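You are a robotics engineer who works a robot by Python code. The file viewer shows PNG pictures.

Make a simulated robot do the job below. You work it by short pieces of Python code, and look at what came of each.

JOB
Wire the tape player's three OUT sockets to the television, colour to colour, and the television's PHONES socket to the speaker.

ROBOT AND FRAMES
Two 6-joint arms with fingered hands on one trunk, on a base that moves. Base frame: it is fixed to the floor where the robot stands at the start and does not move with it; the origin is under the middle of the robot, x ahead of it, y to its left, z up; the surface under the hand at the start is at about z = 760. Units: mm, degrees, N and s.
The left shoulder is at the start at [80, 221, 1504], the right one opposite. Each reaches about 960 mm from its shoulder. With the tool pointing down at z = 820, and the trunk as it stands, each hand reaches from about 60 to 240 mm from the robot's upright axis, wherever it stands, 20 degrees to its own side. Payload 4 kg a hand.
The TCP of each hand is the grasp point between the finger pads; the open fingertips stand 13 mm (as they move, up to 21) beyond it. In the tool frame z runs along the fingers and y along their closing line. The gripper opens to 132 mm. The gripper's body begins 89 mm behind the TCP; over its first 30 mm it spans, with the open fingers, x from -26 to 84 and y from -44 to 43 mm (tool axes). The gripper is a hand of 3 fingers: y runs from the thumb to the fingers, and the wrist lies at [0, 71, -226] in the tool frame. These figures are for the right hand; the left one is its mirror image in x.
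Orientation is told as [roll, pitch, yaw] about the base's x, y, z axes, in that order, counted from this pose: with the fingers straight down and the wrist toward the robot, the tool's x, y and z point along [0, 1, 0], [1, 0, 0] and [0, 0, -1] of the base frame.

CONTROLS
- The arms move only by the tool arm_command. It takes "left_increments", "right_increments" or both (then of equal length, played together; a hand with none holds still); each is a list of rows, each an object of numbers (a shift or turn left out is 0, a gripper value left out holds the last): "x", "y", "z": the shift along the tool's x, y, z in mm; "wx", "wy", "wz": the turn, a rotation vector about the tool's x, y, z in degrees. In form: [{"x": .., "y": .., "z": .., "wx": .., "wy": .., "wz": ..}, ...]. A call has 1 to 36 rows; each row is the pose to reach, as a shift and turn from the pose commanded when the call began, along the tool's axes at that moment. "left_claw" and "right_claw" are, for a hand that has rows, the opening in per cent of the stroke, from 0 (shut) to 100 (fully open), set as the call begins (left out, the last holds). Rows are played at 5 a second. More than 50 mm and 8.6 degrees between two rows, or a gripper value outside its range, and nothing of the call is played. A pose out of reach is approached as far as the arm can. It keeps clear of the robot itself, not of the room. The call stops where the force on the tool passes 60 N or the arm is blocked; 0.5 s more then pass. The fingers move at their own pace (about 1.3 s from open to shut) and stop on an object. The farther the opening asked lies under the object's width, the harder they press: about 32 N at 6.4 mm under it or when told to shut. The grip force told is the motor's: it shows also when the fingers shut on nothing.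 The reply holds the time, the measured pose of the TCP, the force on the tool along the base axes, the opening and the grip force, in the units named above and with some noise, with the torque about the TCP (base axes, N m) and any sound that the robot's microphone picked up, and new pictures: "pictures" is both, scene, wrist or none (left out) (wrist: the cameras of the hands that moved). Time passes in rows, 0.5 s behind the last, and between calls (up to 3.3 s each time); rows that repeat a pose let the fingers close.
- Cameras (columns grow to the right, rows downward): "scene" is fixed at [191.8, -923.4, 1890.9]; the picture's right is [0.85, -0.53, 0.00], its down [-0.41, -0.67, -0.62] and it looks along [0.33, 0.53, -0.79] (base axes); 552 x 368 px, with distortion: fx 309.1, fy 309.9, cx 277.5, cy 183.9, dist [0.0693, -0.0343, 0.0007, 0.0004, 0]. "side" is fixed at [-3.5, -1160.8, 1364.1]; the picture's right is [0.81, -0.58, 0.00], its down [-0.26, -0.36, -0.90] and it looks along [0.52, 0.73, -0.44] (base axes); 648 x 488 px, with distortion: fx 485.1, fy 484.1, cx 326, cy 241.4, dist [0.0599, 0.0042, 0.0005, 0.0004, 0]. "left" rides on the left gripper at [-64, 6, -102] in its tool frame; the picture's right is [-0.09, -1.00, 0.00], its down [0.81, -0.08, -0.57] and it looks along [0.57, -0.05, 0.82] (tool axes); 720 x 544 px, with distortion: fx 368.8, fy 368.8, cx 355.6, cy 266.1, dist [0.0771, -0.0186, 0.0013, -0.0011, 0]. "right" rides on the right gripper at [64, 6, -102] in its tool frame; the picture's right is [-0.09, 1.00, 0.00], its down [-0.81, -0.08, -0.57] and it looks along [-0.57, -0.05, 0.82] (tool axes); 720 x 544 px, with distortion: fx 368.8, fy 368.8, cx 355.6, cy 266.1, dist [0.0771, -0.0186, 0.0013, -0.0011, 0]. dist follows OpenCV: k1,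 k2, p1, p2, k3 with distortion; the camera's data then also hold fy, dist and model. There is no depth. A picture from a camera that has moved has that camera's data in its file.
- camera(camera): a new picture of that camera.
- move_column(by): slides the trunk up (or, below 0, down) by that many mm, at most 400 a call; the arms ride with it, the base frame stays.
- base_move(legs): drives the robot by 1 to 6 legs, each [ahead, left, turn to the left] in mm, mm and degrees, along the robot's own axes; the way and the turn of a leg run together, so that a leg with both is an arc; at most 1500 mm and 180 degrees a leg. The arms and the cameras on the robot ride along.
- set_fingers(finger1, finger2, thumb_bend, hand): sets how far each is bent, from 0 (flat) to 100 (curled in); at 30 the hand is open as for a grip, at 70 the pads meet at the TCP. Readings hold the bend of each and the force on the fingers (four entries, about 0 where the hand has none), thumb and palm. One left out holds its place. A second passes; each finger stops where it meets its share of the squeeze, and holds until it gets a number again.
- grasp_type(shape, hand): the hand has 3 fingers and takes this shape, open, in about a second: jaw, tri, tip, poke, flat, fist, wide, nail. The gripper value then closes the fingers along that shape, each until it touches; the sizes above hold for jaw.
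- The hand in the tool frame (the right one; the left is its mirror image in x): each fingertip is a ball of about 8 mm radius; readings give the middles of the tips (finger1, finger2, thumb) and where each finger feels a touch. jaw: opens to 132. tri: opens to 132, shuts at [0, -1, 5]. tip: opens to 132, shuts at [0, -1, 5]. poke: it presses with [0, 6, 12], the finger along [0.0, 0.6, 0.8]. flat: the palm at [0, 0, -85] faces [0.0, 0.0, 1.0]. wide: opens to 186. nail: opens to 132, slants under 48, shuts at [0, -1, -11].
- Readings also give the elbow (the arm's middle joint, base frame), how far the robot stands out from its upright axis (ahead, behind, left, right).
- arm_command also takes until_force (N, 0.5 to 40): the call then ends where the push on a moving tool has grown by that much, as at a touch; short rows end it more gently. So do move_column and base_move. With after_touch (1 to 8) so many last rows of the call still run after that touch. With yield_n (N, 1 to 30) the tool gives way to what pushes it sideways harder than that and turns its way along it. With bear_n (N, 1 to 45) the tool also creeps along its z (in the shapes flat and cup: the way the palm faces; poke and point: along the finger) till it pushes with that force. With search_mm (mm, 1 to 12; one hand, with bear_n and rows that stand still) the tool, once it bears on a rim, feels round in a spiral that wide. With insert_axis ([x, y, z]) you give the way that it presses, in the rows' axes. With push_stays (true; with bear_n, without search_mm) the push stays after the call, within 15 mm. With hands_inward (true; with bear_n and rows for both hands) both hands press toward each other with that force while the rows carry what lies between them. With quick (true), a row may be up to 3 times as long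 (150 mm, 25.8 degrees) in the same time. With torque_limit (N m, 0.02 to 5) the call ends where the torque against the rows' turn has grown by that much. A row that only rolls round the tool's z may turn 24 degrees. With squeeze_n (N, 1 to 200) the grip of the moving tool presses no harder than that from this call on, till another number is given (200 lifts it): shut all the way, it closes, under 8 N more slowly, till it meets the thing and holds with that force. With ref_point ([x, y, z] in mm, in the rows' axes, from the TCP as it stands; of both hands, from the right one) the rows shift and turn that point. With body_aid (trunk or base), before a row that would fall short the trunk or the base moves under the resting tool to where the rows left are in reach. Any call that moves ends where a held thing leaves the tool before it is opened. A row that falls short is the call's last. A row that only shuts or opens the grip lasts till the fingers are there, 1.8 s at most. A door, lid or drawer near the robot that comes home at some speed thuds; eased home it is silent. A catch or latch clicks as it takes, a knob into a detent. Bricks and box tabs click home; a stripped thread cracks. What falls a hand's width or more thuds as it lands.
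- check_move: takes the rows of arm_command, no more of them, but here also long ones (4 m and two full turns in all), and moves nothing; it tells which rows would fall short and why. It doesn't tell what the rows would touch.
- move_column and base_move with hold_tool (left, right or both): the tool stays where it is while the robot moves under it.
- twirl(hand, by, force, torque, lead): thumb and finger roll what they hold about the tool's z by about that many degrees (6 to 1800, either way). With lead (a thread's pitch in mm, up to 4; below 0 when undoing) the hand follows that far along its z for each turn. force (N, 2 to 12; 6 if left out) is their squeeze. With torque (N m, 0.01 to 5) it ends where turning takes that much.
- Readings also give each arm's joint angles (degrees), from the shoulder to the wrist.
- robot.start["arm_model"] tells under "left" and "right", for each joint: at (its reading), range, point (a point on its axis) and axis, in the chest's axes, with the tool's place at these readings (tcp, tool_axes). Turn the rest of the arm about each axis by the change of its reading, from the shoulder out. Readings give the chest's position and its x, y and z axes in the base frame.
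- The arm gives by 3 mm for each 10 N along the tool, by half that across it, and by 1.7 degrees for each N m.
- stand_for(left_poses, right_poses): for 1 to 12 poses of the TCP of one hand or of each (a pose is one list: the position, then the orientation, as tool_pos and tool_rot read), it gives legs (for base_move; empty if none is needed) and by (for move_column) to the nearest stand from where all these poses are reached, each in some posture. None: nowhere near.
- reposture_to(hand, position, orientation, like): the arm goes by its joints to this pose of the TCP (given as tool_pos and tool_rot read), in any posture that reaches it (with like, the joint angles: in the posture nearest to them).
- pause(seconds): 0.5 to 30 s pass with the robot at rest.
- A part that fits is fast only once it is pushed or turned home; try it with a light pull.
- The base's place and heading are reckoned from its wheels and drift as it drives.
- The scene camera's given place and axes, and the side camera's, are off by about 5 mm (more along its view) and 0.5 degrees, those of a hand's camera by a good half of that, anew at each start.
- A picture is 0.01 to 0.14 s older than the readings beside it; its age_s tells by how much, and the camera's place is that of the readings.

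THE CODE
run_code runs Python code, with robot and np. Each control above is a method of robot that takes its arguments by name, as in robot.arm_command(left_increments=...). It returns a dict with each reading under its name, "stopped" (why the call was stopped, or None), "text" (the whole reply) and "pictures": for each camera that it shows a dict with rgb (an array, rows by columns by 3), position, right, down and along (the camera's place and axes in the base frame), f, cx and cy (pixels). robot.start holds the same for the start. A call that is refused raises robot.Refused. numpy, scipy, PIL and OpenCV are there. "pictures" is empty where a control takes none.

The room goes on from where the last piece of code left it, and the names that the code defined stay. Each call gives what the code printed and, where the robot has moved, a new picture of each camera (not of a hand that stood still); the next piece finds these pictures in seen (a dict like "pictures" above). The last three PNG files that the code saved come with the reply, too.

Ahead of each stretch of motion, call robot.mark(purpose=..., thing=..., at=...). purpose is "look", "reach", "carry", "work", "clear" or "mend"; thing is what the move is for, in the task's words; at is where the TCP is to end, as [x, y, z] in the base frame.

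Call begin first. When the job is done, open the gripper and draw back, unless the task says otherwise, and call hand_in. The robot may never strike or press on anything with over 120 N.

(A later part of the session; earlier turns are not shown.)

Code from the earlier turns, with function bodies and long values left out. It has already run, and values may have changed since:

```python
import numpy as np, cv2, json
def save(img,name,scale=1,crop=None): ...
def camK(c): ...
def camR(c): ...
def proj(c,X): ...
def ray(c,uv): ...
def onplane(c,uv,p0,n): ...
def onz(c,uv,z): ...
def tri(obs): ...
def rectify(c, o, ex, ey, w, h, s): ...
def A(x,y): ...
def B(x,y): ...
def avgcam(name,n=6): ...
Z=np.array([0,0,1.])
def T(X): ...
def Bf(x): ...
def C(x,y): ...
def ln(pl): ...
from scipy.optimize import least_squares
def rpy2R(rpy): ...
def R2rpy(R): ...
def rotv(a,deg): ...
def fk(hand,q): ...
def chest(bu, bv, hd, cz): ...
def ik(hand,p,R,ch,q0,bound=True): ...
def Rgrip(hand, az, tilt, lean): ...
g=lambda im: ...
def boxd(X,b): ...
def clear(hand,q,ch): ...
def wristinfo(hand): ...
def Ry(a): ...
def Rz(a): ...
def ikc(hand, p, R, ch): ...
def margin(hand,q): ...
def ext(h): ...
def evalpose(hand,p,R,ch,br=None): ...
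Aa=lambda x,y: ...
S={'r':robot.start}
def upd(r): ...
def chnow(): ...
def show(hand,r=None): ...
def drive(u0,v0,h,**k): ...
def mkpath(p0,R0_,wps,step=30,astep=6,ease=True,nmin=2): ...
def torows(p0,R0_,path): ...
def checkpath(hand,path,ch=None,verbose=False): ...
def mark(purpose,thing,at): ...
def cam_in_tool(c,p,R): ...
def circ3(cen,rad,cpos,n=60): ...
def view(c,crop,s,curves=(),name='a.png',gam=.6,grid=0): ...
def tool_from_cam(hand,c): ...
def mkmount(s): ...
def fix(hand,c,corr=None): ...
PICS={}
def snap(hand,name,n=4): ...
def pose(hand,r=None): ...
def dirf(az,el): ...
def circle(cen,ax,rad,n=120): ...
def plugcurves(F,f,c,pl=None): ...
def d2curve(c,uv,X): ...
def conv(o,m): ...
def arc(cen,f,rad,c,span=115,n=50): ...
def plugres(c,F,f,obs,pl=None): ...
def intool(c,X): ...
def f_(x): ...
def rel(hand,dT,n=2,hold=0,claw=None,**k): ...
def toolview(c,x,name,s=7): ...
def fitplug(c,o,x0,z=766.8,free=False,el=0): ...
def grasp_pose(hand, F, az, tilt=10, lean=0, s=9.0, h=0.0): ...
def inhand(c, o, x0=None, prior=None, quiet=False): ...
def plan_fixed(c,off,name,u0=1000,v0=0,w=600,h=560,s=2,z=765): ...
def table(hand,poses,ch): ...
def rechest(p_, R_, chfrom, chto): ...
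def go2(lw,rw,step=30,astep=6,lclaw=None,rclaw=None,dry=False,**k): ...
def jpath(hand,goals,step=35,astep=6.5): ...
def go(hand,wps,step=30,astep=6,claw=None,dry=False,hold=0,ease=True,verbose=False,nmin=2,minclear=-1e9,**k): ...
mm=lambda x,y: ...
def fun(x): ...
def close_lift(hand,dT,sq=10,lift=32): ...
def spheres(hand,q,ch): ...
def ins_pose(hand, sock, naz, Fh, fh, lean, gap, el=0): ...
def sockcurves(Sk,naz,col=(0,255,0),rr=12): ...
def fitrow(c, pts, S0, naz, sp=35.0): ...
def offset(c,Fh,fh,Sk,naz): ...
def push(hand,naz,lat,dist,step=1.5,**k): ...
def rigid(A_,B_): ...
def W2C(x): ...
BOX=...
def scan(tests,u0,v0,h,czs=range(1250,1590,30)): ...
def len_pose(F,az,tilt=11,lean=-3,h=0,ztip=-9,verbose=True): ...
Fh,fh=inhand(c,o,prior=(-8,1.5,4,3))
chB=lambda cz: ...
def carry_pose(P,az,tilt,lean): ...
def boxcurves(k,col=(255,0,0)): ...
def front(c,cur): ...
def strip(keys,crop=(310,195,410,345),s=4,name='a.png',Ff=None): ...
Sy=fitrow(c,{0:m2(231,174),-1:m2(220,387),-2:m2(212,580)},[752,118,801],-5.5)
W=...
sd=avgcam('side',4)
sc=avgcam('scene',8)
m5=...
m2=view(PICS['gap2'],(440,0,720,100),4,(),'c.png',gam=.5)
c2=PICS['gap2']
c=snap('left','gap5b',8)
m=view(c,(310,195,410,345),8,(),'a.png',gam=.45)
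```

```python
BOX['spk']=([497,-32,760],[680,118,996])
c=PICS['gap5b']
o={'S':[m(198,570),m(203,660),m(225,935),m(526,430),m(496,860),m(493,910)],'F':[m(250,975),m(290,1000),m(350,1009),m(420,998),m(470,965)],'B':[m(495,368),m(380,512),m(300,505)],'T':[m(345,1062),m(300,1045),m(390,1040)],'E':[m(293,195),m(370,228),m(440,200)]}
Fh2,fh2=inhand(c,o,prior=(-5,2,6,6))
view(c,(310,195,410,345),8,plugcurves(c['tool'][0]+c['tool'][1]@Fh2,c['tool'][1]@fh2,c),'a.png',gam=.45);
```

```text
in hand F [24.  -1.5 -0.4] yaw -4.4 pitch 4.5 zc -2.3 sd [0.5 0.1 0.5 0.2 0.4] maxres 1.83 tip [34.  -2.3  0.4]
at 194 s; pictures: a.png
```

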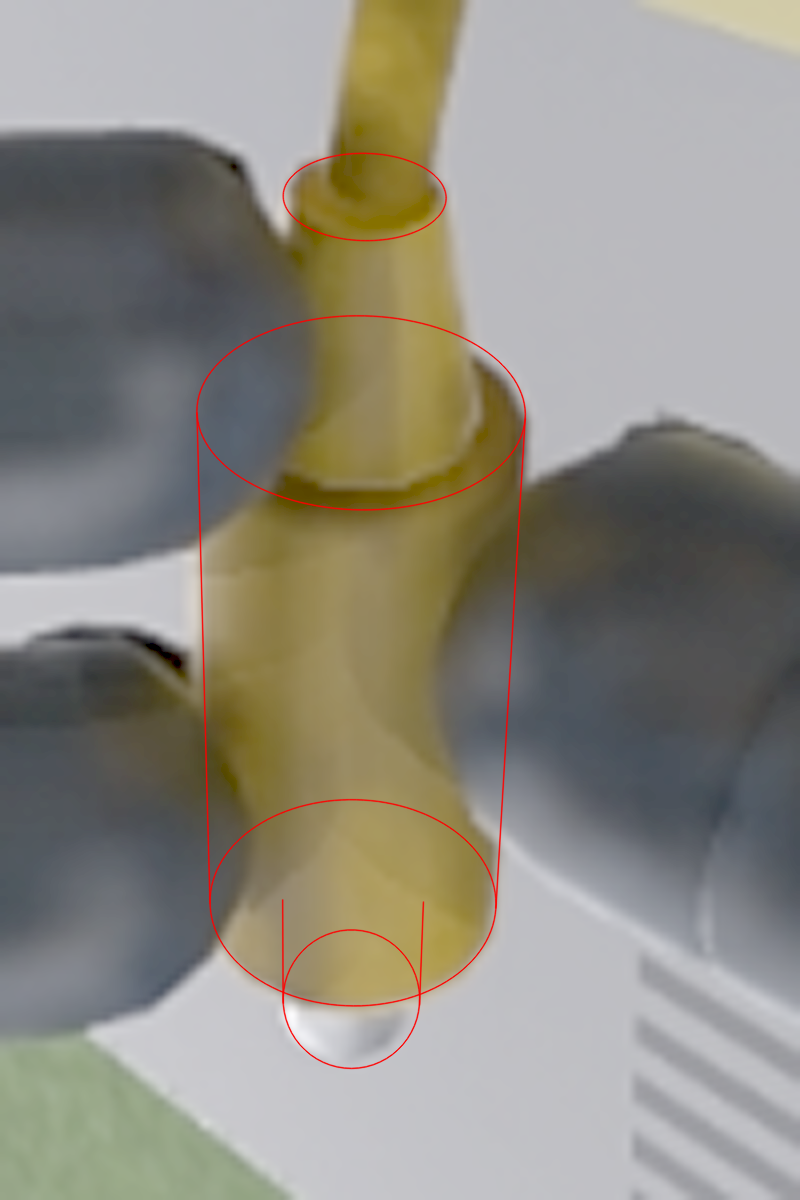

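```python
Fh=np.array([22.8,-1.4,-1.8]); a,b=np.radians([-4.4,7.5]); fh=np.array([np.cos(a)*np.cos(b),np.sin(a)*np.cos(b),np.sin(b)])
NT=-5.5; lT=T(np.cross(Z,dirf(NT,0))); nT=T(dirf(NT,0))
BOX['tape']=([751,82,760],[1050,440,840])
u0,v0=T(np.r_[S['r']['robot x, y, heading'][:2],0])[:2]
ch0=chnow()
def chz(cz): return (np.array([ch0[0][0],ch0[0][1],cz]),ch0[1])
for cz in (1480,1460):
  for ln in (-30,-37,-45):
    print(cz,ln)
    table('left',[('side',*ins_pose('left',Sy+lT*35+[0,0,20],NT,Fh,fh,ln,20)),('g14',*ins_pose('left',Sy,NT,Fh,fh,ln,14)),('g0',*ins_pose('left',Sy,NT,Fh,fh,ln,0))],chz(cz))
```

```text
1480 -30
   side [  66.7   20.2    0.    58.8   -4.2  -66.5 -119.4] m 40 D 662 (0.2, 'spk', 'knuckle')
   g14 [  62.8   19.2    0.    56.8   -5.2  -63.8 -114.9] m 44 D 667 (0.0, 'spk', 'prox')
   g0 [  62.1   21.8    0.    52.9   -5.5  -62.5 -113.9] m 45 D 676 (3.6, 'tape', 'thumbknuckle')
1480 -37
   side [  69.3   23.8    0.    51.8    2.6  -66.9 -123.5] m 38 D 678 (6.3, 'spk', 'knuckle')
   g14 [  65.6   22.6    0.    50.1    2.1  -63.8 -119.7] m 41 D 682 (1.2, 'spk', 'prox')
   g0 [  64.8   25.5    0.    45.5    1.9  -62.1 -118.9] m 42 D 691 (3.5, 'tape', 'thumbknuckle')
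1480 -45
   side [  72.    29.5    0.    40.2   10.1  -66.  -128.5] m 35 D 699 (11.7, 'spk', 'dip')
   g14 [  68.4   28.2    0.    38.6   10.1  -62.6 -125.5] m 37 D 702 (2.5, 'spk', 'knuckle')
   g0 [  67.6   32.1    0.    31.8   10.3  -59.6 -125.2] m 30 D 710 (2.7, 'tape', 'body')
1460 -30
   side [  66.7   19.1    0.    63.8   -4.1  -70.4 -119.7] m 40 D 649 (0.2, 'spk', 'knuckle')
   g14 [  62.8   17.9    0.    62.2   -5.1  -67.9 -115.3] m 44 D 653 (0.1, 'spk', 'prox')
   g0 [  62.1   20.3    0.    58.6   -5.3  -66.8 -114.4] m 45 D 662 (3.6, 'tape', 'thumbknuckle')
1460 -37
   side [  69.3   22.4    0.    57.5    2.6  -71.2 -123.3] m 38 D 665 (6.4, 'spk', 'knuckle')
   g14 [  65.6   20.9    0.    56.3    2.   -68.3 -119.5] m 41 D 668 (1.2, 'spk', 'prox')
   g0 [  64.8   23.5    0.    52.3    1.9  -66.9 -118.7] m 42 D 677 (3.5, 'tape', 'thumbknuckle')
1460 -45
   side [  72.    27.1    0.    47.7    9.7  -71.1 -127.6] m 35 D 686 (11.8, 'spk', 'dip')
   g14 [  68.4   25.5    0.    46.8    9.6  -68.  -124.4] m 39 D 688 (2.5, 'spk', 'knuckle')
   g0 [  67.6   28.5    0.    41.7    9.7  -65.9 -124. ] m 39 D 697 (2.7, 'tape', 'body')
at 194 s; pictures: none, as the robot has not moved
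```

```python
def clear(hand,q,ch):
    S_=spheres(hand,q,ch); X=np.array([s[0] for s in S_]); r=np.array([s[1] for s in S_])
    best=(1e9,)
    for k,b in BOX.items():
        if k=='tape':
            Y=np.c_[(X-Sy)@nT,(X-Sy)@lT,X[:,2]]; d=boxd(Y,([0,-27,760],[300,340,841]))-r
        else: d=boxd(X,b)-r
        i=d.argmin()
        if d[i]<best[0]: best=(round(float(d[i]),1),k,S_[i][2])
    return best
for ln in (-45,-50,-55):
    table('left',[('side',*ins_pose('left',Sy+lT*35+[0,0,20],NT,Fh,fh,ln,20)),('g13',*ins_pose('left',Sy,NT,Fh,fh,ln,13)),('g0',*ins_pose('left',Sy,NT,Fh,fh,ln,0))],chz(1450))
pS,RS=ins_pose('left',Sy+lT*42+[0,0,30],NT,Fh,fh,-50,20)
print(pS)
W=[([722,172,975],Rgrip('left',45,4,-48)),([720,168,925],Rgrip('left',12,6,-47)),(pS+[0,0,65],RS)]
go('left',W,step=18,astep=6,dry=True,verbose=True)
```

```text
side [  72.    26.3    0.    50.9    9.6  -73.4 -127.2] m 35 D 680 (11.8, 'spk', 'dip')
   g13 [  68.4   24.7    0.    49.9    9.5  -70.3 -124. ] m 39 D 682 (3.5, 'spk', 'knuckle')
   g0 [  67.6   27.3    0.    45.6    9.5  -68.5 -123.5] m 39 D 690 (5.7, 'tape', 'dip')
   side [  73.4   29.8    0.    43.2   13.9  -72.9 -129.9] m 34 D 695 (14.0, 'spk', 'dip')
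   g13 [  69.9   28.2    0.    42.3   14.1  -69.6 -127.1] m 37 D 696 (4.0, 'spk', 'knuckle')
   g0 [  69.1   31.3    0.    36.9   14.3  -67.2 -127. ] m 35 D 704 (5.8, 'tape', 'dip')
   side [  74.8   34.8    0.    32.3   18.1  -70.9 -133.4] m 30 D 710 (16.4, 'spk', 'dip')
   g13 [  71.4   33.2    0.    31.4   18.7  -67.5 -131.1] m 29 D 711 (1.6, 'table', 'thumbknuckle')
   g0 [  70.6   38.7    0.    21.1   19.5  -62.7 -132. ] m 19 D 719 (1.6, 'table', 'thumbknuckle')
[714.  151.  823.2]
0 [ 720.5  165.8 1011.6] [  70.8    6.5    0.   100.7    5.  -100.3  -44.9] 517 (48.4, 'spk', 'thumbdip')
1 [ 721.1  168.  1004.2] [ 72.    7.7   0.   97.9   5.6 -99.1 -51.6] 529 (54.0, 'spk', 'thumbdip')
2 [721.5 169.7 996.6] [ 73.    9.    0.   94.9   6.1 -98.  -58.2] 541 (56.7, 'spk', 'cam')
3 [721.8 171.  988.8] [ 73.8  10.4   0.   91.8   6.5 -96.7 -64.6] 554 (53.1, 'spk', 'cam')
4 [722.  171.8 980.8] [ 74.4  12.    0.   88.5   6.9 -95.5 -70.9] 567 (49.7, 'spk', 'dip')
5 [722.  172.  972.7] [ 74.9  13.5   0.   85.1   7.2 -94.1 -77. ] 580 (45.9, 'spk', 'dip')
6 [721.9 171.8 964.4] [ 75.1  15.1   0.   81.6   7.4 -92.7 -82.9] 593 (43.0, 'spk', 'dip')
7 [721.6 171.3 956. ] [ 75.3  16.7   0.   77.9   7.6 -91.1 -88.8] 606 (41.2, 'spk', 'dip')
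8 [721.3 170.6 947.4] [ 75.2  18.5   0.   74.    7.8 -89.5 -94.5] 619 (39.6, 'spk', 'dip')
9 [720.8 169.7 938.5] [  75.1   20.3    0.    69.9    7.9  -87.7 -100.2] 631 (38.0, 'spk', 'dip')
10 [720.3 168.6 929.4] [  74.8   22.2    0.    65.5    7.9  -85.7 -105.7] 644 (36.4, 'spk', 'dip')
11 [719.6 166.9 919.9] [  74.8   24.1    0.    60.8    8.8  -83.3 -111.5] 657 (34.5, 'spk', 'dip')
12 [718.2 163.2 910. ] [  74.7   25.9    0.    55.9   10.4  -80.5 -117.5] 669 (30.8, 'spk', 'dip')
13 [716.3 157.8 899.8] [  74.5   27.7    0.    50.8   12.   -77.7 -123.5] 680 (25.9, 'spk', 'dip')
14 [714.8 153.2 891.9] [  74.2   29.2    0.    46.5   13.2  -75.4 -128. ] 689 (21.8, 'spk', 'dip')
15 [714.  151.  888.2] [  74.    30.1    0.    44.3   13.8  -74.3 -130.1] 693 (19.9, 'spk', 'dip')
path n 16 margin 14.7 Dmax 693 clear (19.9, 'spk', 'dip') maxdq 6.7 end q [  74.    30.1    0.    44.3   13.8  -74.3 -130.1]
at 194 s; pictures: none, as the robot has not moved
```

```python
pS,RS=ins_pose('left',Sy+lT*36+[0,0,14],NT,Fh,fh,-47,19)
W=[([722,172,975],Rgrip('left',45,4,-48)),([720,166,920],Rgrip('left',12,6,-47)),(pS+[0,0,65],RS)]
mark('carry','yellow plug to tape player OUT',ins_pose('left',Sy,NT,Fh,fh,-47,13)[0])
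go('left',W,step=18,astep=6,minclear=8)
r=upd(robot.move_column(by=-65)); show('left'); print(r['chest position'])
c=snap('left','tp1')
cur=plugcurves(c['tool'][0]+c['tool'][1]@Fh,c['tool'][1]@fh,c)
for i in range(3): cur+=sockcurves(Sy+lT*35*i,NT)
m=view(c,(200,170,520,430),4,cur,'a.png',gam=.45)
```

```text
path n 16 margin 14.7 Dmax 692 clear (14.0, 'spk', 'dip') maxdq 6.7 end q [  72.6   28.7    0.    44.9   11.5  -71.3 -128.7]
t 198.7 stop: None | T pos [714.  148.1 871.1] F(T) [ 1.2  0.3 -0.3] M [-0.02, -0.03, 0.0] open 7.6 grip 9.7
   q [73.4, 28.2, 0.0, 46.2, 11.4, -72.4, -129.0] tips [[-11.5, 11.3, -10.7], [12.2, 10.8, -11.7], [-0.7, -12.7, -12.9]] ff [3.3, 3.5, 0.0, 0.0, 6.7, 0.0] bend [73.0, 73.0, 55.0]
   > left_touch: [[-10.1, 4.7, -10.3], [9.5, 6.1, -7.2], [-0.2, -4.7, -10.3]]
   > left joints allow a turn about the tool's z of: [30.0, -30.0]
t 200.2 stop: None | T pos [713.8 148.3 806.3] F(T) [0.4 0.5 0.5] M [0.0, 0.0, 0.0] open 6.8 grip 10.0
   q [73.4, 28.1, 0.0, 46.4, 11.4, -72.5, -129.0] tips [[-11.5, 11.3, -10.7], [12.2, 10.8, -11.7], [0.5, -10.3, -12.9]] ff [3.3, 3.6, 0.0, 0.0, 6.3, 0.1] bend [73.0, 73.0, 55.0]
   > left_touch: [[-10.4, 4.3, -8.8], [9.9, 6.3, -6.8], [-0.7, -5.3, -9.9]]
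[-14.9, -137.4, 1450.3]
at 200 s; pictures: scene, right, left, side, a.png
```

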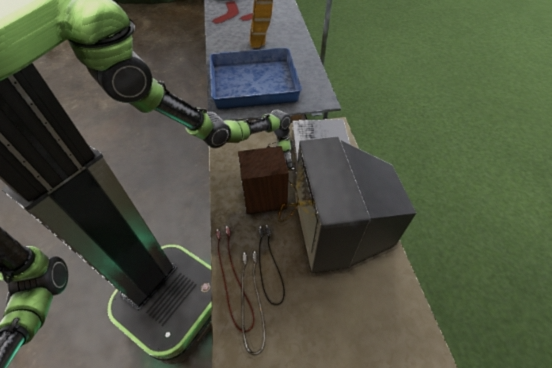

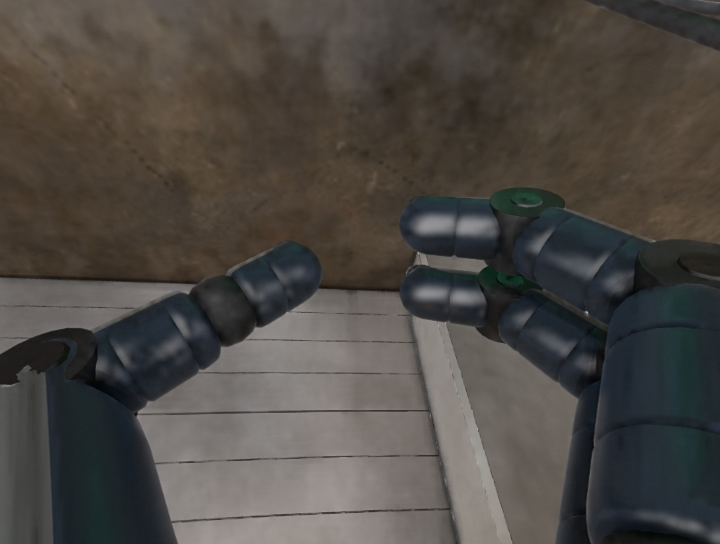

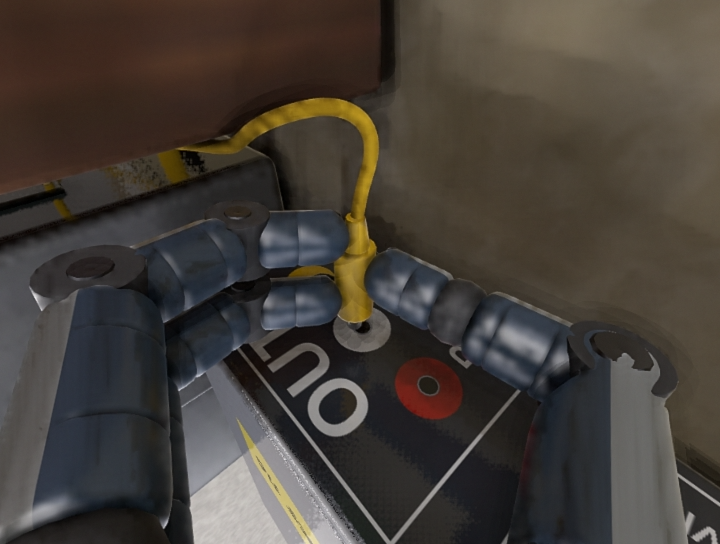

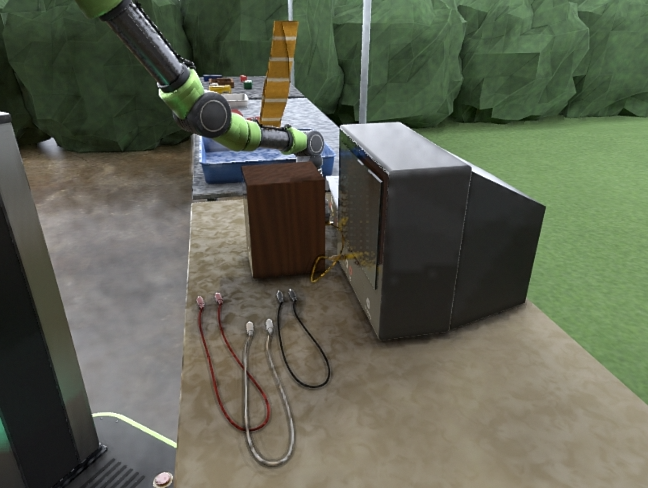

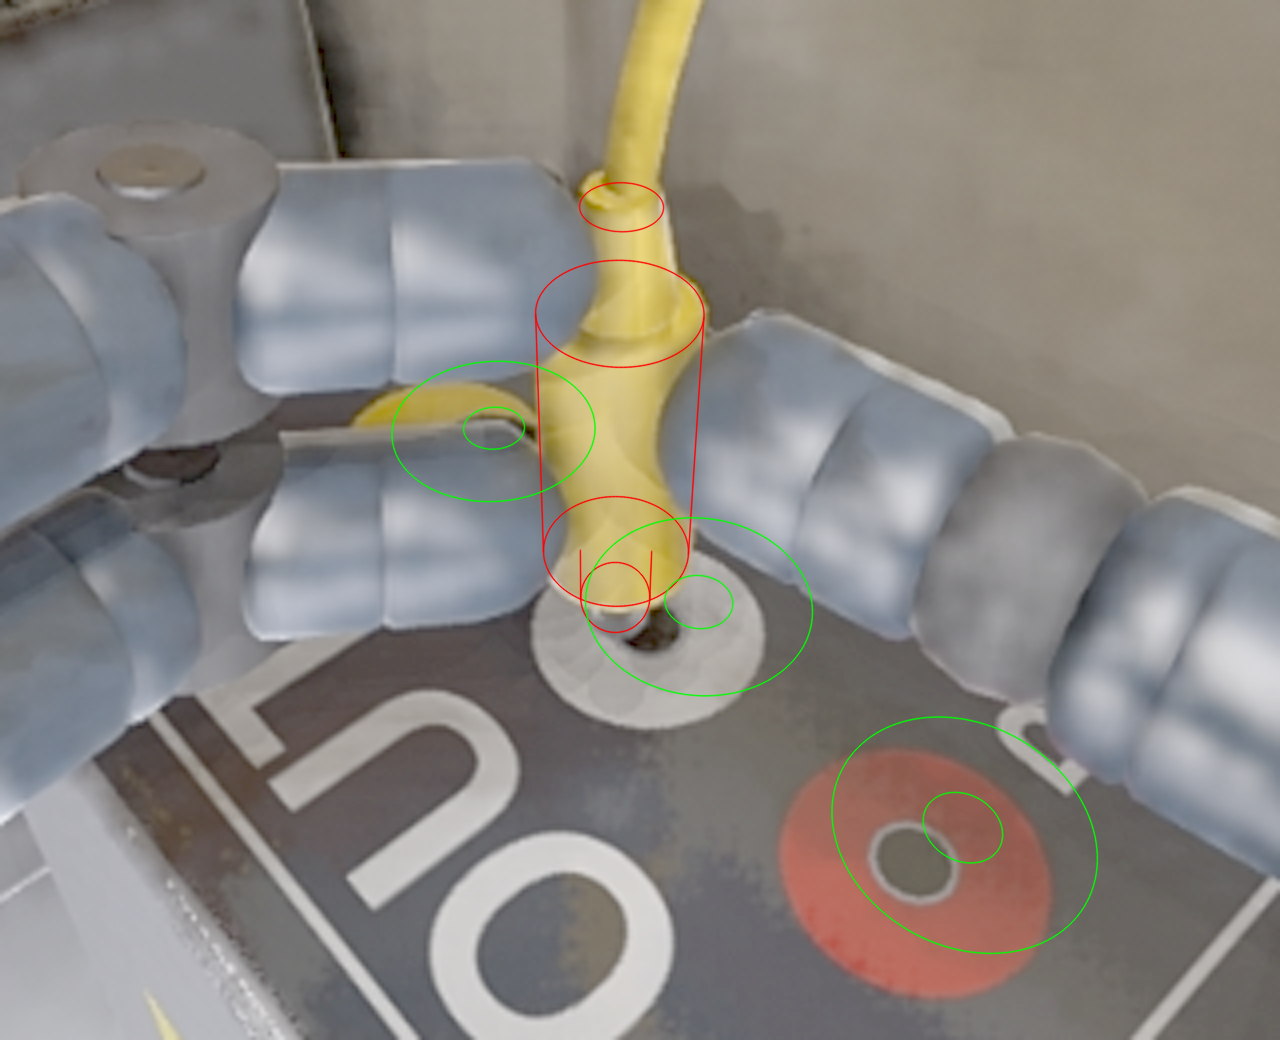

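```python
c=PICS['tp1']
def fitrings(c,holes,rings,S0,naz,freeaz=False,sp=35.,rr=12.):
    # idx counts to the LEFT of the first socket
    def f(x):
        az=x[3] if freeaz else naz; n=dirf(az,0); l=np.cross(Z,n); o=[]
        for i,q in holes.items(): o+=list(proj(c,Bf(x[:3])+l*sp*i)[0]-np.array(q))
        for i,qs in rings.items(): o+=list(d2curve(c,qs,circle(Bf(x[:3])+l*sp*i,n,rr)))
        return np.array(o)
    s=least_squares(f,list(S0)+([naz] if freeaz else [])); print('socket',s.x,'res',np.round(s.fun,1).tolist()); return s.x
holes={1:m(651,629),2:m(914,862)}
rings={0:[m(455,382),m(380,400),m(515,400)],1:[m(531,635),m(650,728),m(766,635),m(735,695),m(570,703)],2:[m(779,855),m(900,748),m(1050,890),m(935,998),m(1000,790),m(820,945)]}
x=fitrings(c,holes,rings,Sy,NT); x2=fitrings(c,holes,rings,Sy,NT,True)
c=snap('left','tp1b',8)
m=view(c,(310,195,410,345),8,(),'a.png',gam=.8)
```

```text
socket [752.1 108.2 803.1] res [-0.4, 0.0, -0.4, 0.5, 0.5, 0.1, 1.0, -0.6, -0.2, -0.2, 0.8, -0.5, 0.0, -0.4, -0.2, -0.3, -0.4, 0.2]
socket [752.  108.4 803.5  -4.9] res [-0.7, 0.0, -0.2, 0.3, -0.0, -0.2, 0.4, -0.2, -0.2, -0.3, 0.6, -0.2, 0.1, -0.1, 0.4, -0.4, 0.1, 0.1]
at 200 s; pictures: a.png
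```

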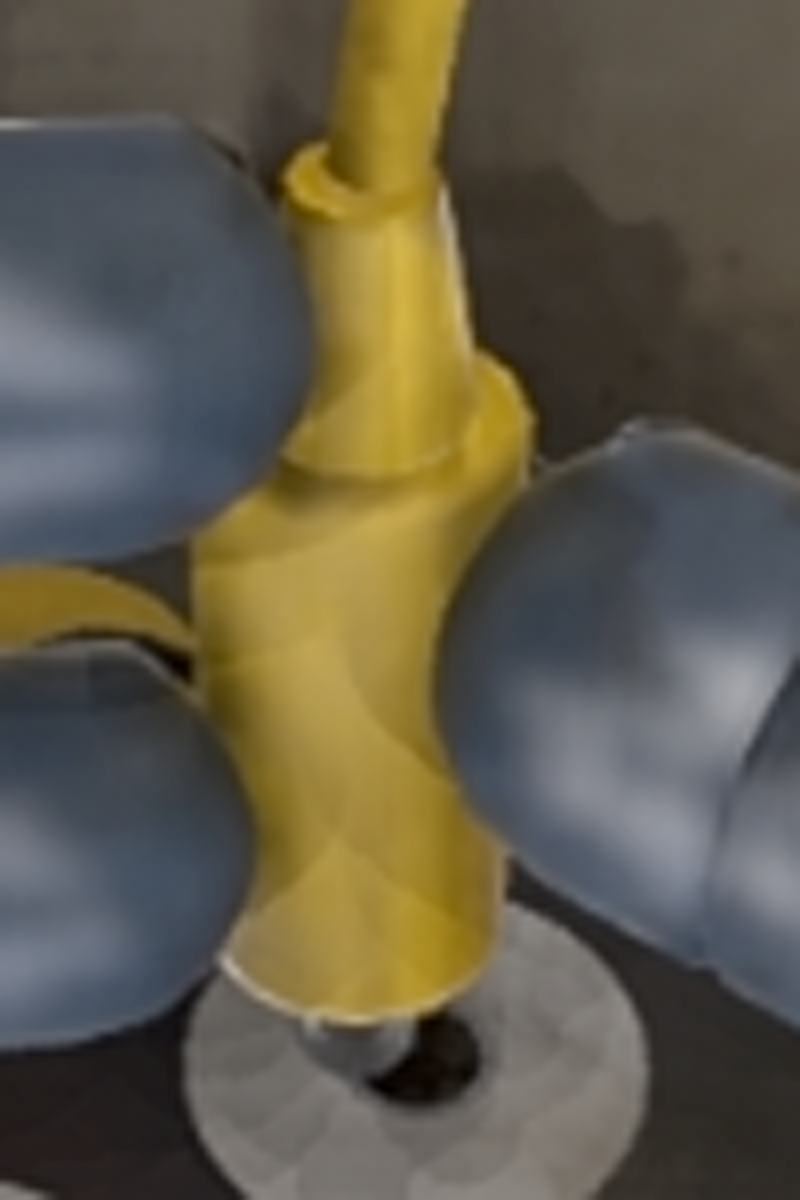

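```python
Sy=np.array([752.05,108.35,803.4]); NT=-5.1; lT=T(np.cross(Z,dirf(NT,0))); nT=T(dirf(NT,0))
c=PICS['tp1b']
o={'S':[m(192,560),m(197,650),m(220,950),m(535,430),m(506,870),m(502,930)],'F':[m(255,995),m(300,1016),m(360,1025),m(430,1010),m(480,970)],'B':[m(505,365),m(380,495)],'T':[m(360,1076),m(312,1055)],'E':[m(284,180),m(365,222),m(442,185)]}
Fh,fh=inhand(c,o,prior=(-7.4,.25,6,.8))
print(offset(PICS['tp1'],Fh,fh,Sy+lT*35,NT))
p13,R13=ins_pose('left',Sy,NT,Fh,fh,-47,13.5); print(p13)
pm,_=ins_pose('left',Sy+lT*18+[0,0,2],NT,Fh,fh,-47,15)
go('left',[(pm,R13),(p13,R13)],step=10,dry=True,verbose=True)
```

```text
in hand F [20.3 -1.5 -5.2] yaw -5.0 pitch 5.3 zc -7.1 sd [0.2 0.1 0.2 0.2 0.2] maxres 1.72 tip [30.2 -2.4 -4.3]
tip rel socket: along -12.8 left 5.3 up 9.1 | axis yaw 1.9 pitch 0.7
[-12.8   5.3   9.1]
[718.5 106.3 798.4]
0 [714.3 143.  805.8] [  72.4   28.1    0.    45.9   11.1  -72.  -128.3] 690 (12.6, 'spk', 'dip')
1 [716.3 136.1 803.3] [  71.5   28.4    0.    45.1   11.   -71.5 -128.1] 691 (10.9, 'spk', 'dip')
2 [717.8 129.  801.4] [  70.7   28.5    0.    44.6   10.8  -71.3 -127.8] 692 (8.9, 'spk', 'knuckle')
3 [718.9 122.  800. ] [  69.9   28.3    0.    44.7   10.7  -71.2 -127.4] 692 (7.4, 'spk', 'knuckle')
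4 [719.1 114.6 799. ] [  69.2   27.5    0.    45.7   10.7  -71.4 -126.6] 690 (7.2, 'spk', 'knuckle')
5 [718.8 109.  798.6] [  68.7   26.8    0.    46.8   10.6  -71.7 -126. ] 688 (6.8, 'spk', 'knuckle')
6 [718.5 106.3 798.4] [  68.4   26.5    0.    47.4   10.6  -71.8 -125.7] 687 (6.5, 'spk', 'knuckle')
path n 7 margin 34.6 Dmax 692 clear (6.5, 'spk', 'knuckle') maxdq 1.1 end q [  68.4   26.5    0.    47.4   10.6  -71.8 -125.7]
at 200 s; pictures: none, as the robot has not moved
```

```python
p13,R13=ins_pose('left',Sy,NT,Fh,fh,-47,14)
pm,_=ins_pose('left',Sy+lT*18+[0,0,2],NT,Fh,fh,-47,16)
go('left',[(pm,R13),(p13,R13)],step=10,minclear=4,hold=1)
c=snap('left','tp2',6)
cur=plugcurves(c['tool'][0]+c['tool'][1]@Fh,c['tool'][1]@fh,c)
for i in range(3): cur+=sockcurves(Sy+lT*35*i,NT)
offset(c,Fh,fh,Sy,NT)
m=view(c,(280,190,560,450),5,cur,'a.png',gam=.6)
```

```text
path n 7 margin 34.6 Dmax 692 clear (6.0, 'spk', 'knuckle') maxdq 1.0 end q [  68.5   26.4    0.    47.5   10.6  -71.9 -125.8]
t 202.0 stop: None | T pos [717.8 108.1 796.9] F(T) [ 0.6  0.2 -0.6] M [-0.01, -0.0, 0.0] open 6.8 grip 10.0
   q [69.0, 26.6, 0.0, 47.2, 10.8, -72.0, -126.8] tips [[-11.5, 11.3, -10.7], [12.2, 10.8, -11.7], [0.5, -10.3, -12.9]] ff [3.6, 3.8, 0.0, 0.0, 6.6, 0.1] bend [73.0, 73.0, 55.0]
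   > left_touch: [[-9.3, 5.7, -7.1], [9.1, 5.7, -7.4], [0.2, -4.8, -10.3]]
   > left joints allow a turn about the tool's z of: [40.0, -30.0]
tip rel socket: along -4.4 left 0.3 up -0.8 | axis yaw -0.4 pitch 0.0
at 202 s; pictures: scene, left, side, a.png
```

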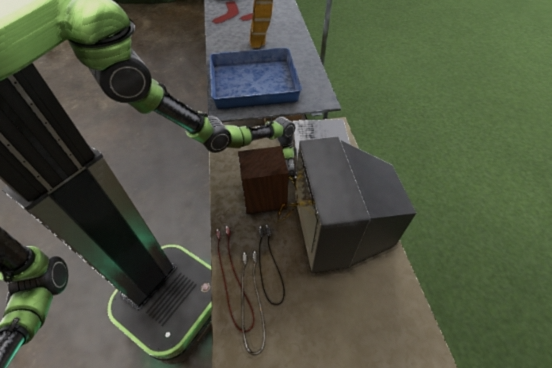

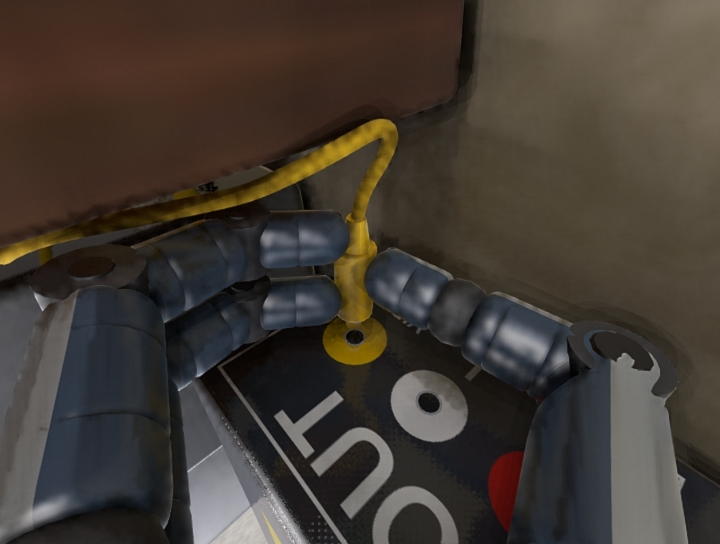

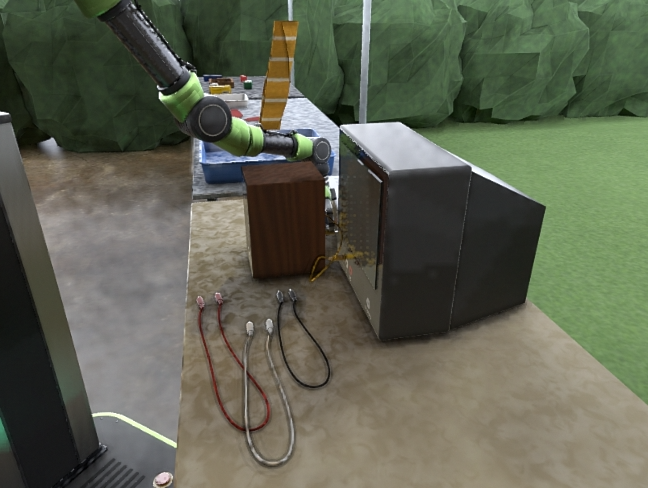

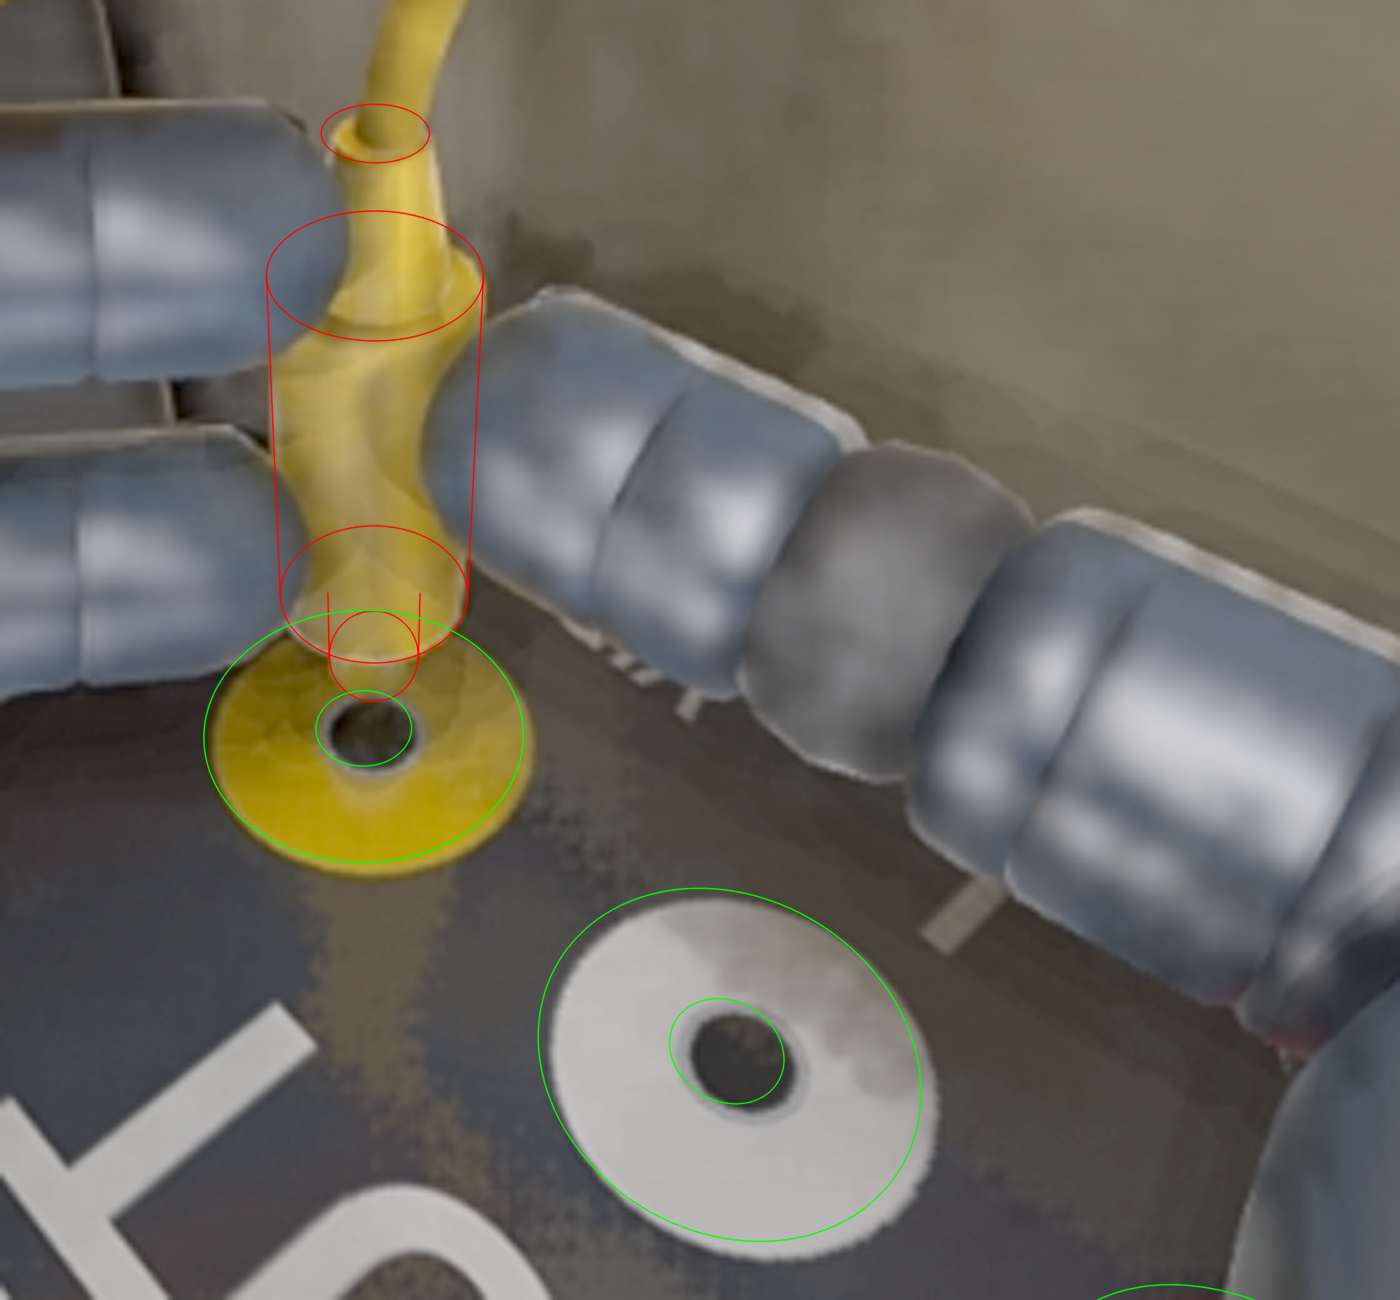

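```python
c=PICS['tp2']
holes={0:m(373,735),1:m(743,1061)}
rings={0:[m(211,745),m(375,878),m(536,745),m(490,835),m(255,835)],1:[m(552,1050),m(712,897),m(939,1110),m(778,1260),m(860,962),m(620,1190)]}
Sk=fitrings(c,holes,rings,Sy,NT)
d=offset(c,Fh,fh,Sk,NT)
mark('work','yellow plug into tape player OUT',ins_pose('left',Sy,NT,Fh,fh,-47,0)[0])
push('left',NT,(-d[1],-d[2]),16,until_force=5)
c=snap('left','tp3',4)
offset(c,Fh,fh,Sk,NT)
cur=plugcurves(c['tool'][0]+c['tool'][1]@Fh,c['tool'][1]@fh,c)+sockcurves(Sk,NT)
m=view(c,(280,190,480,390),5,cur,'a.png',gam=.6)
```

```text
socket [752.  109.7 803.5] res [0.2, 0.4, -0.2, 0.6, -0.4, -0.8, -0.3, -0.1, -0.4, 0.1, -0.6, -0.1, -0.2, 1.1, 0.8]
tip rel socket: along -4.2 left -1.1 up -0.9 | axis yaw -0.4 pitch 0.0
t 204.6 stop: stopped in row 9 (left hand): the force on the tool changed by as much as was asked; the commanded pose now lies on the row's line, as far along as the tool got | T pos [724.3 107.7 799.2] F(T) [0.2 0.5 0.3] M [0.0, 0.0, 0.01] open 5.8 grip 9.9
   q [68.7, 27.9, 0.0, 45.3, 10.9, -71.2, -126.5] tips [[-12.2, 9.7, -11.1], [12.2, 10.8, -11.7], [0.5, -10.3, -12.9]] ff [4.1, 4.0, 0.0, 0.1, 7.2, 0.0] bend [73.0, 73.0, 56.0]
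   > left_touch: [[-9.1, 5.2, -7.3], [9.0, 4.5, -5.5], [0.8, -4.4, -8.8]]
   > left joints allow a turn about the tool's z of: [40.0, -30.0]
   > stopped in row 9 (left hand): the force on the tool changed by as much as was asked; the commanded pose now lies on the row's line, as far along as the tool got
tip rel socket: along 2.2 left -1.7 up 1.1 | axis yaw -0.4 pitch 0.2
at 205 s; pictures: scene, left, side, a.png
```

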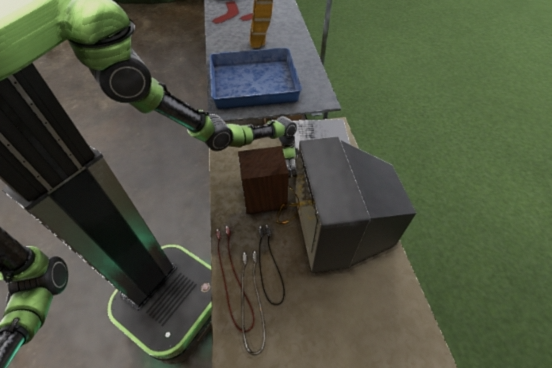

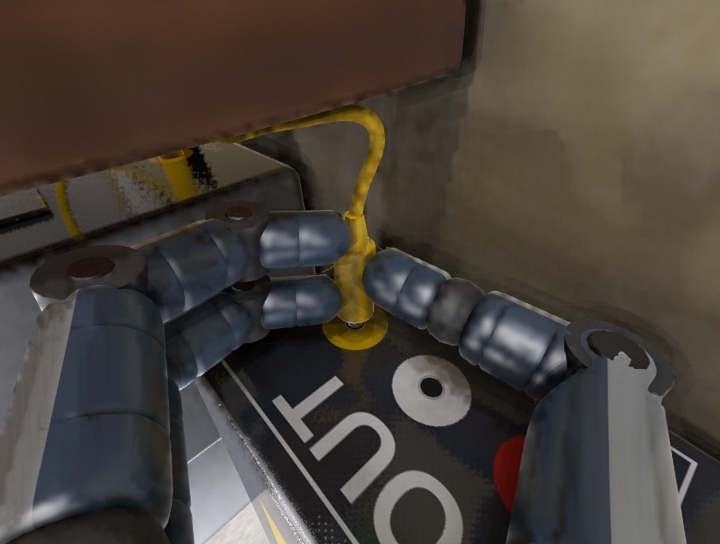

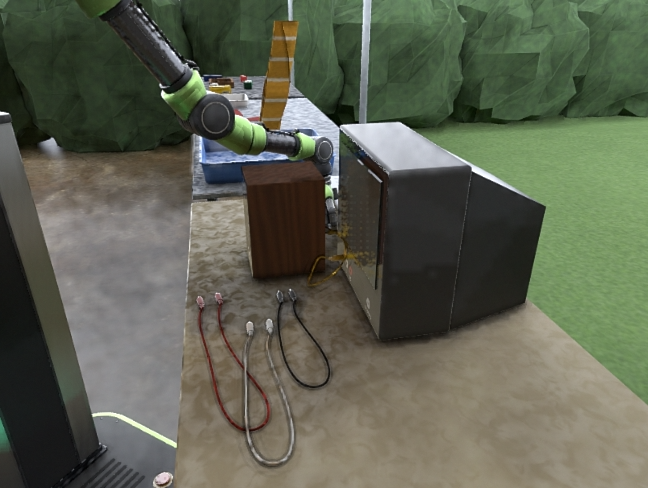

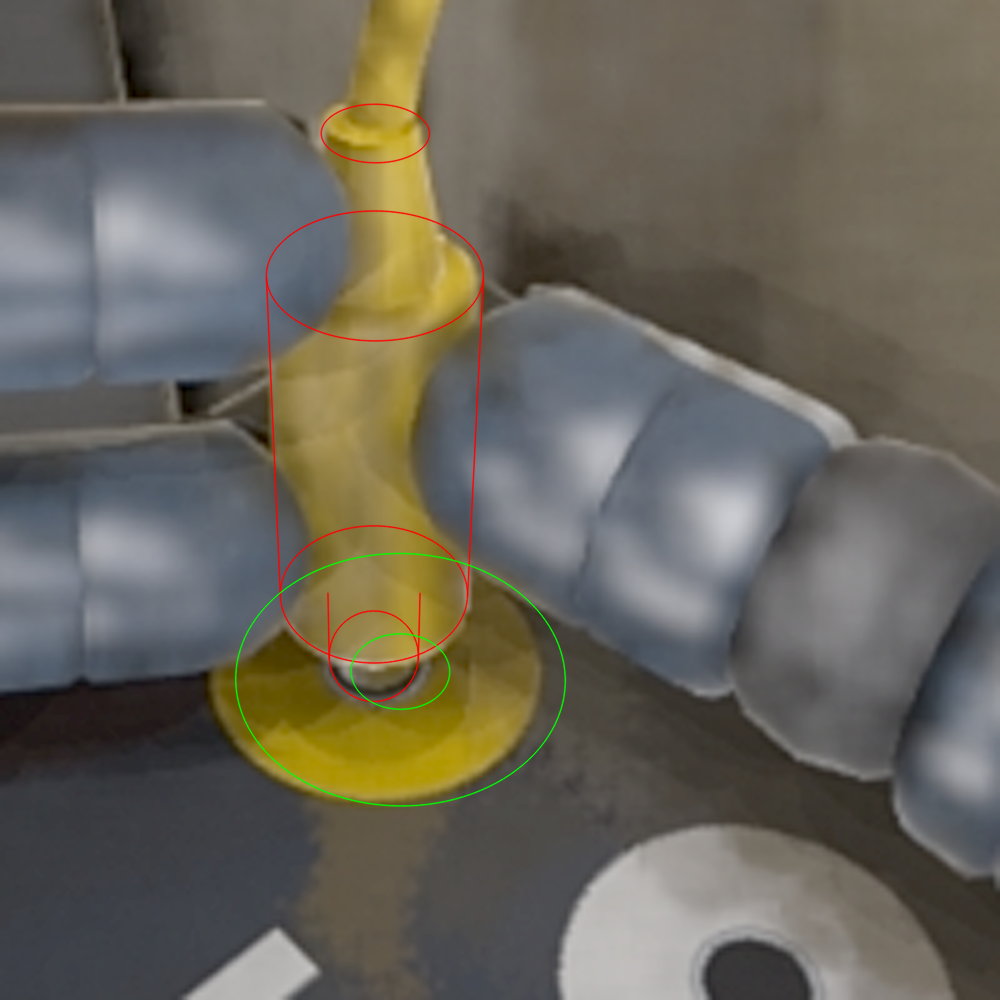

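```python
c=snap('left','tp3b',8)
strip(['tv3','tv4','tv5','tv6','tp3b'],crop=(315,200,395,360),s=4,name='a.png')
m=view(c,(310,280,400,360),12,(),'b.png',gam=.5)
for k in ['tv2','tv3','tv4','tv5','tv6','tv7','tp2','tp3','tp3b']: print(k,T(PICS[k]['tool'][0]))
```

```text
tv2 [642.4 -86.1 798.7]
tv3 [672.7 -43.3 802.1]
tv4 [691.5 -36.8 801.2]
tv5 [698.1 -39.1 801.2]
tv6 [705.3 -37.9 800.6]
tv7 [703.4 -37.3 801.8]
tp2 [717.6 106.9 797.6]
tp3 [723.9 105.7 799.6]
tp3b [723.9 105.7 799.6]
at 205 s; pictures: a.png, b.png
```

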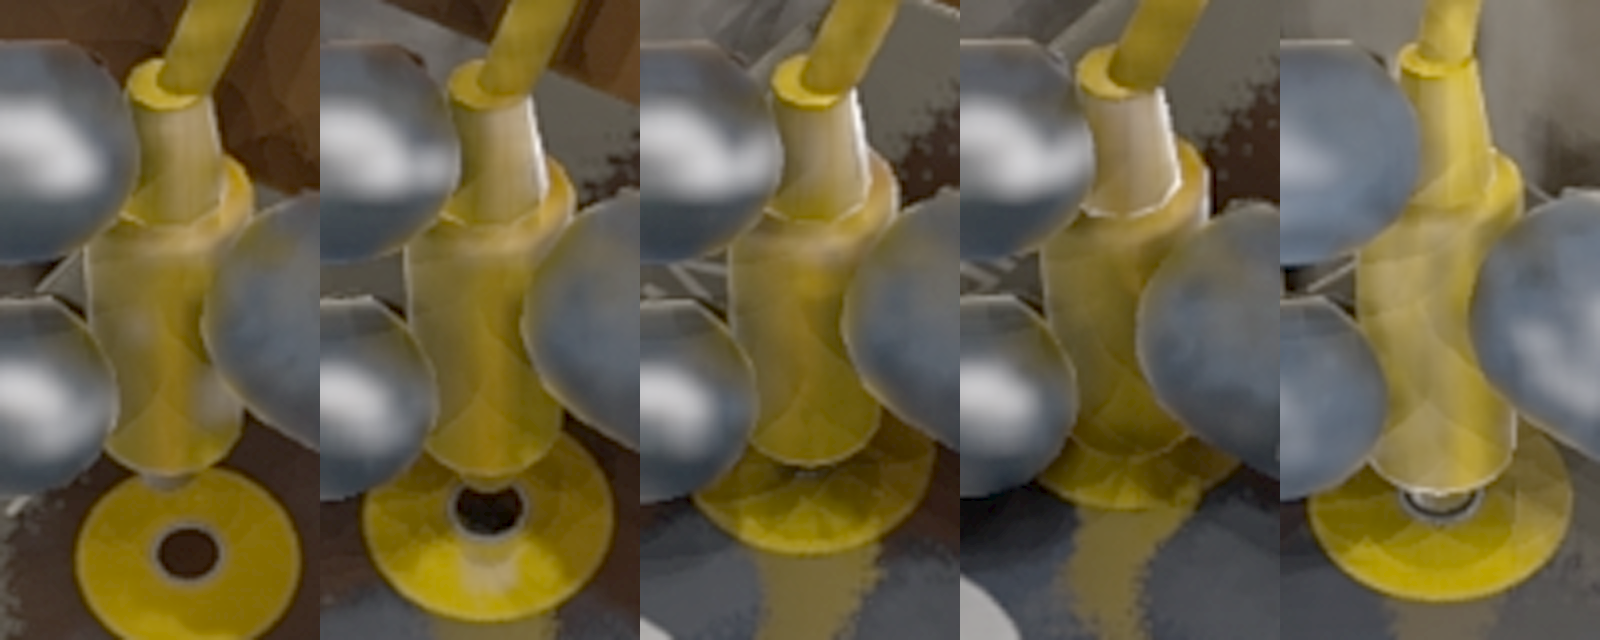

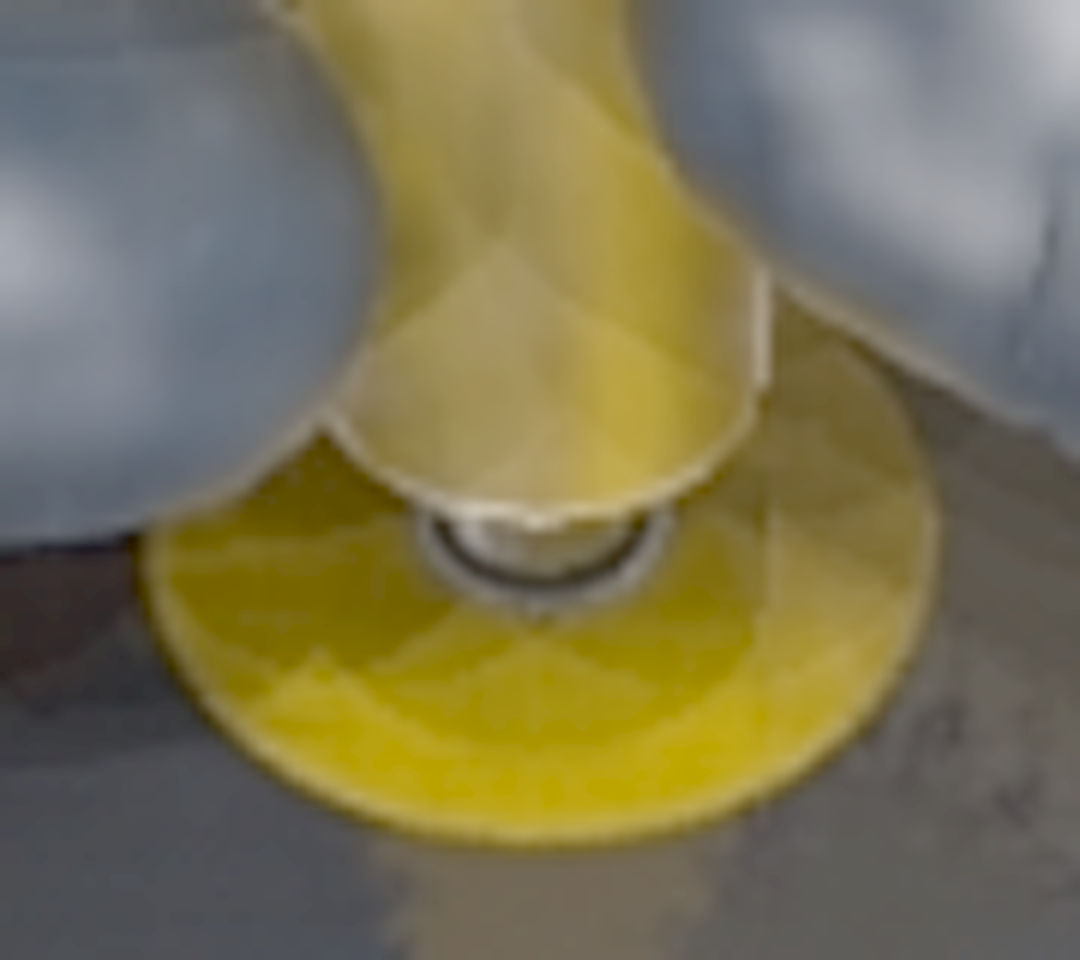

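```python
r=push('left',NT,(0,0),15,step=1.2,until_force=14,squeeze_n=14)
print([l for l in r['text'].split('\n') if 'sound' in l.lower() or 'snap' in l.lower() or 'click' in l.lower()])
c=snap('left','tp4',4)
offset(c,Fh,fh,Sk,NT)
m=view(c,(280,190,480,390),5,(),'a.png',gam=.6)
```

```text
t 206.9 stop: stopped in row 9 (left hand): the force on the tool changed by as much as was asked; the commanded pose now lies on the row's line, as far along as the tool got | T pos [724.9 106.4 798.8] F(T) [-6.9  0.4  1.5] M [0.01, -0.02, 0.04] open 5.3 grip 14.7
   q [68.6, 28.2, 0.0, 44.5, 10.9, -70.9, -126.6] tips [[-12.2, 9.7, -11.1], [12.2, 10.8, -11.7], [0.5, -10.4, -12.8]] ff [9.3, 6.9, 0.1, 0.1, 10.4, 0.1] bend [73.0, 73.0, 56.0]
   > left_touch: [[-8.5, 5.0, -6.1], [9.2, 5.0, -6.0], [1.0, -4.5, -10.3]]
   > left joints allow a turn about the tool's z of: [40.0, -30.0]
   > stopped in row 9 (left hand): the force on the tool changed by as much as was asked; the commanded pose now lies on the row's line, as far along as the tool got
[]
tip rel socket: along 2.6 left -1.5 up -0.6 | axis yaw -0.4 pitch 0.1
at 207 s; pictures: scene, side, a.png
```

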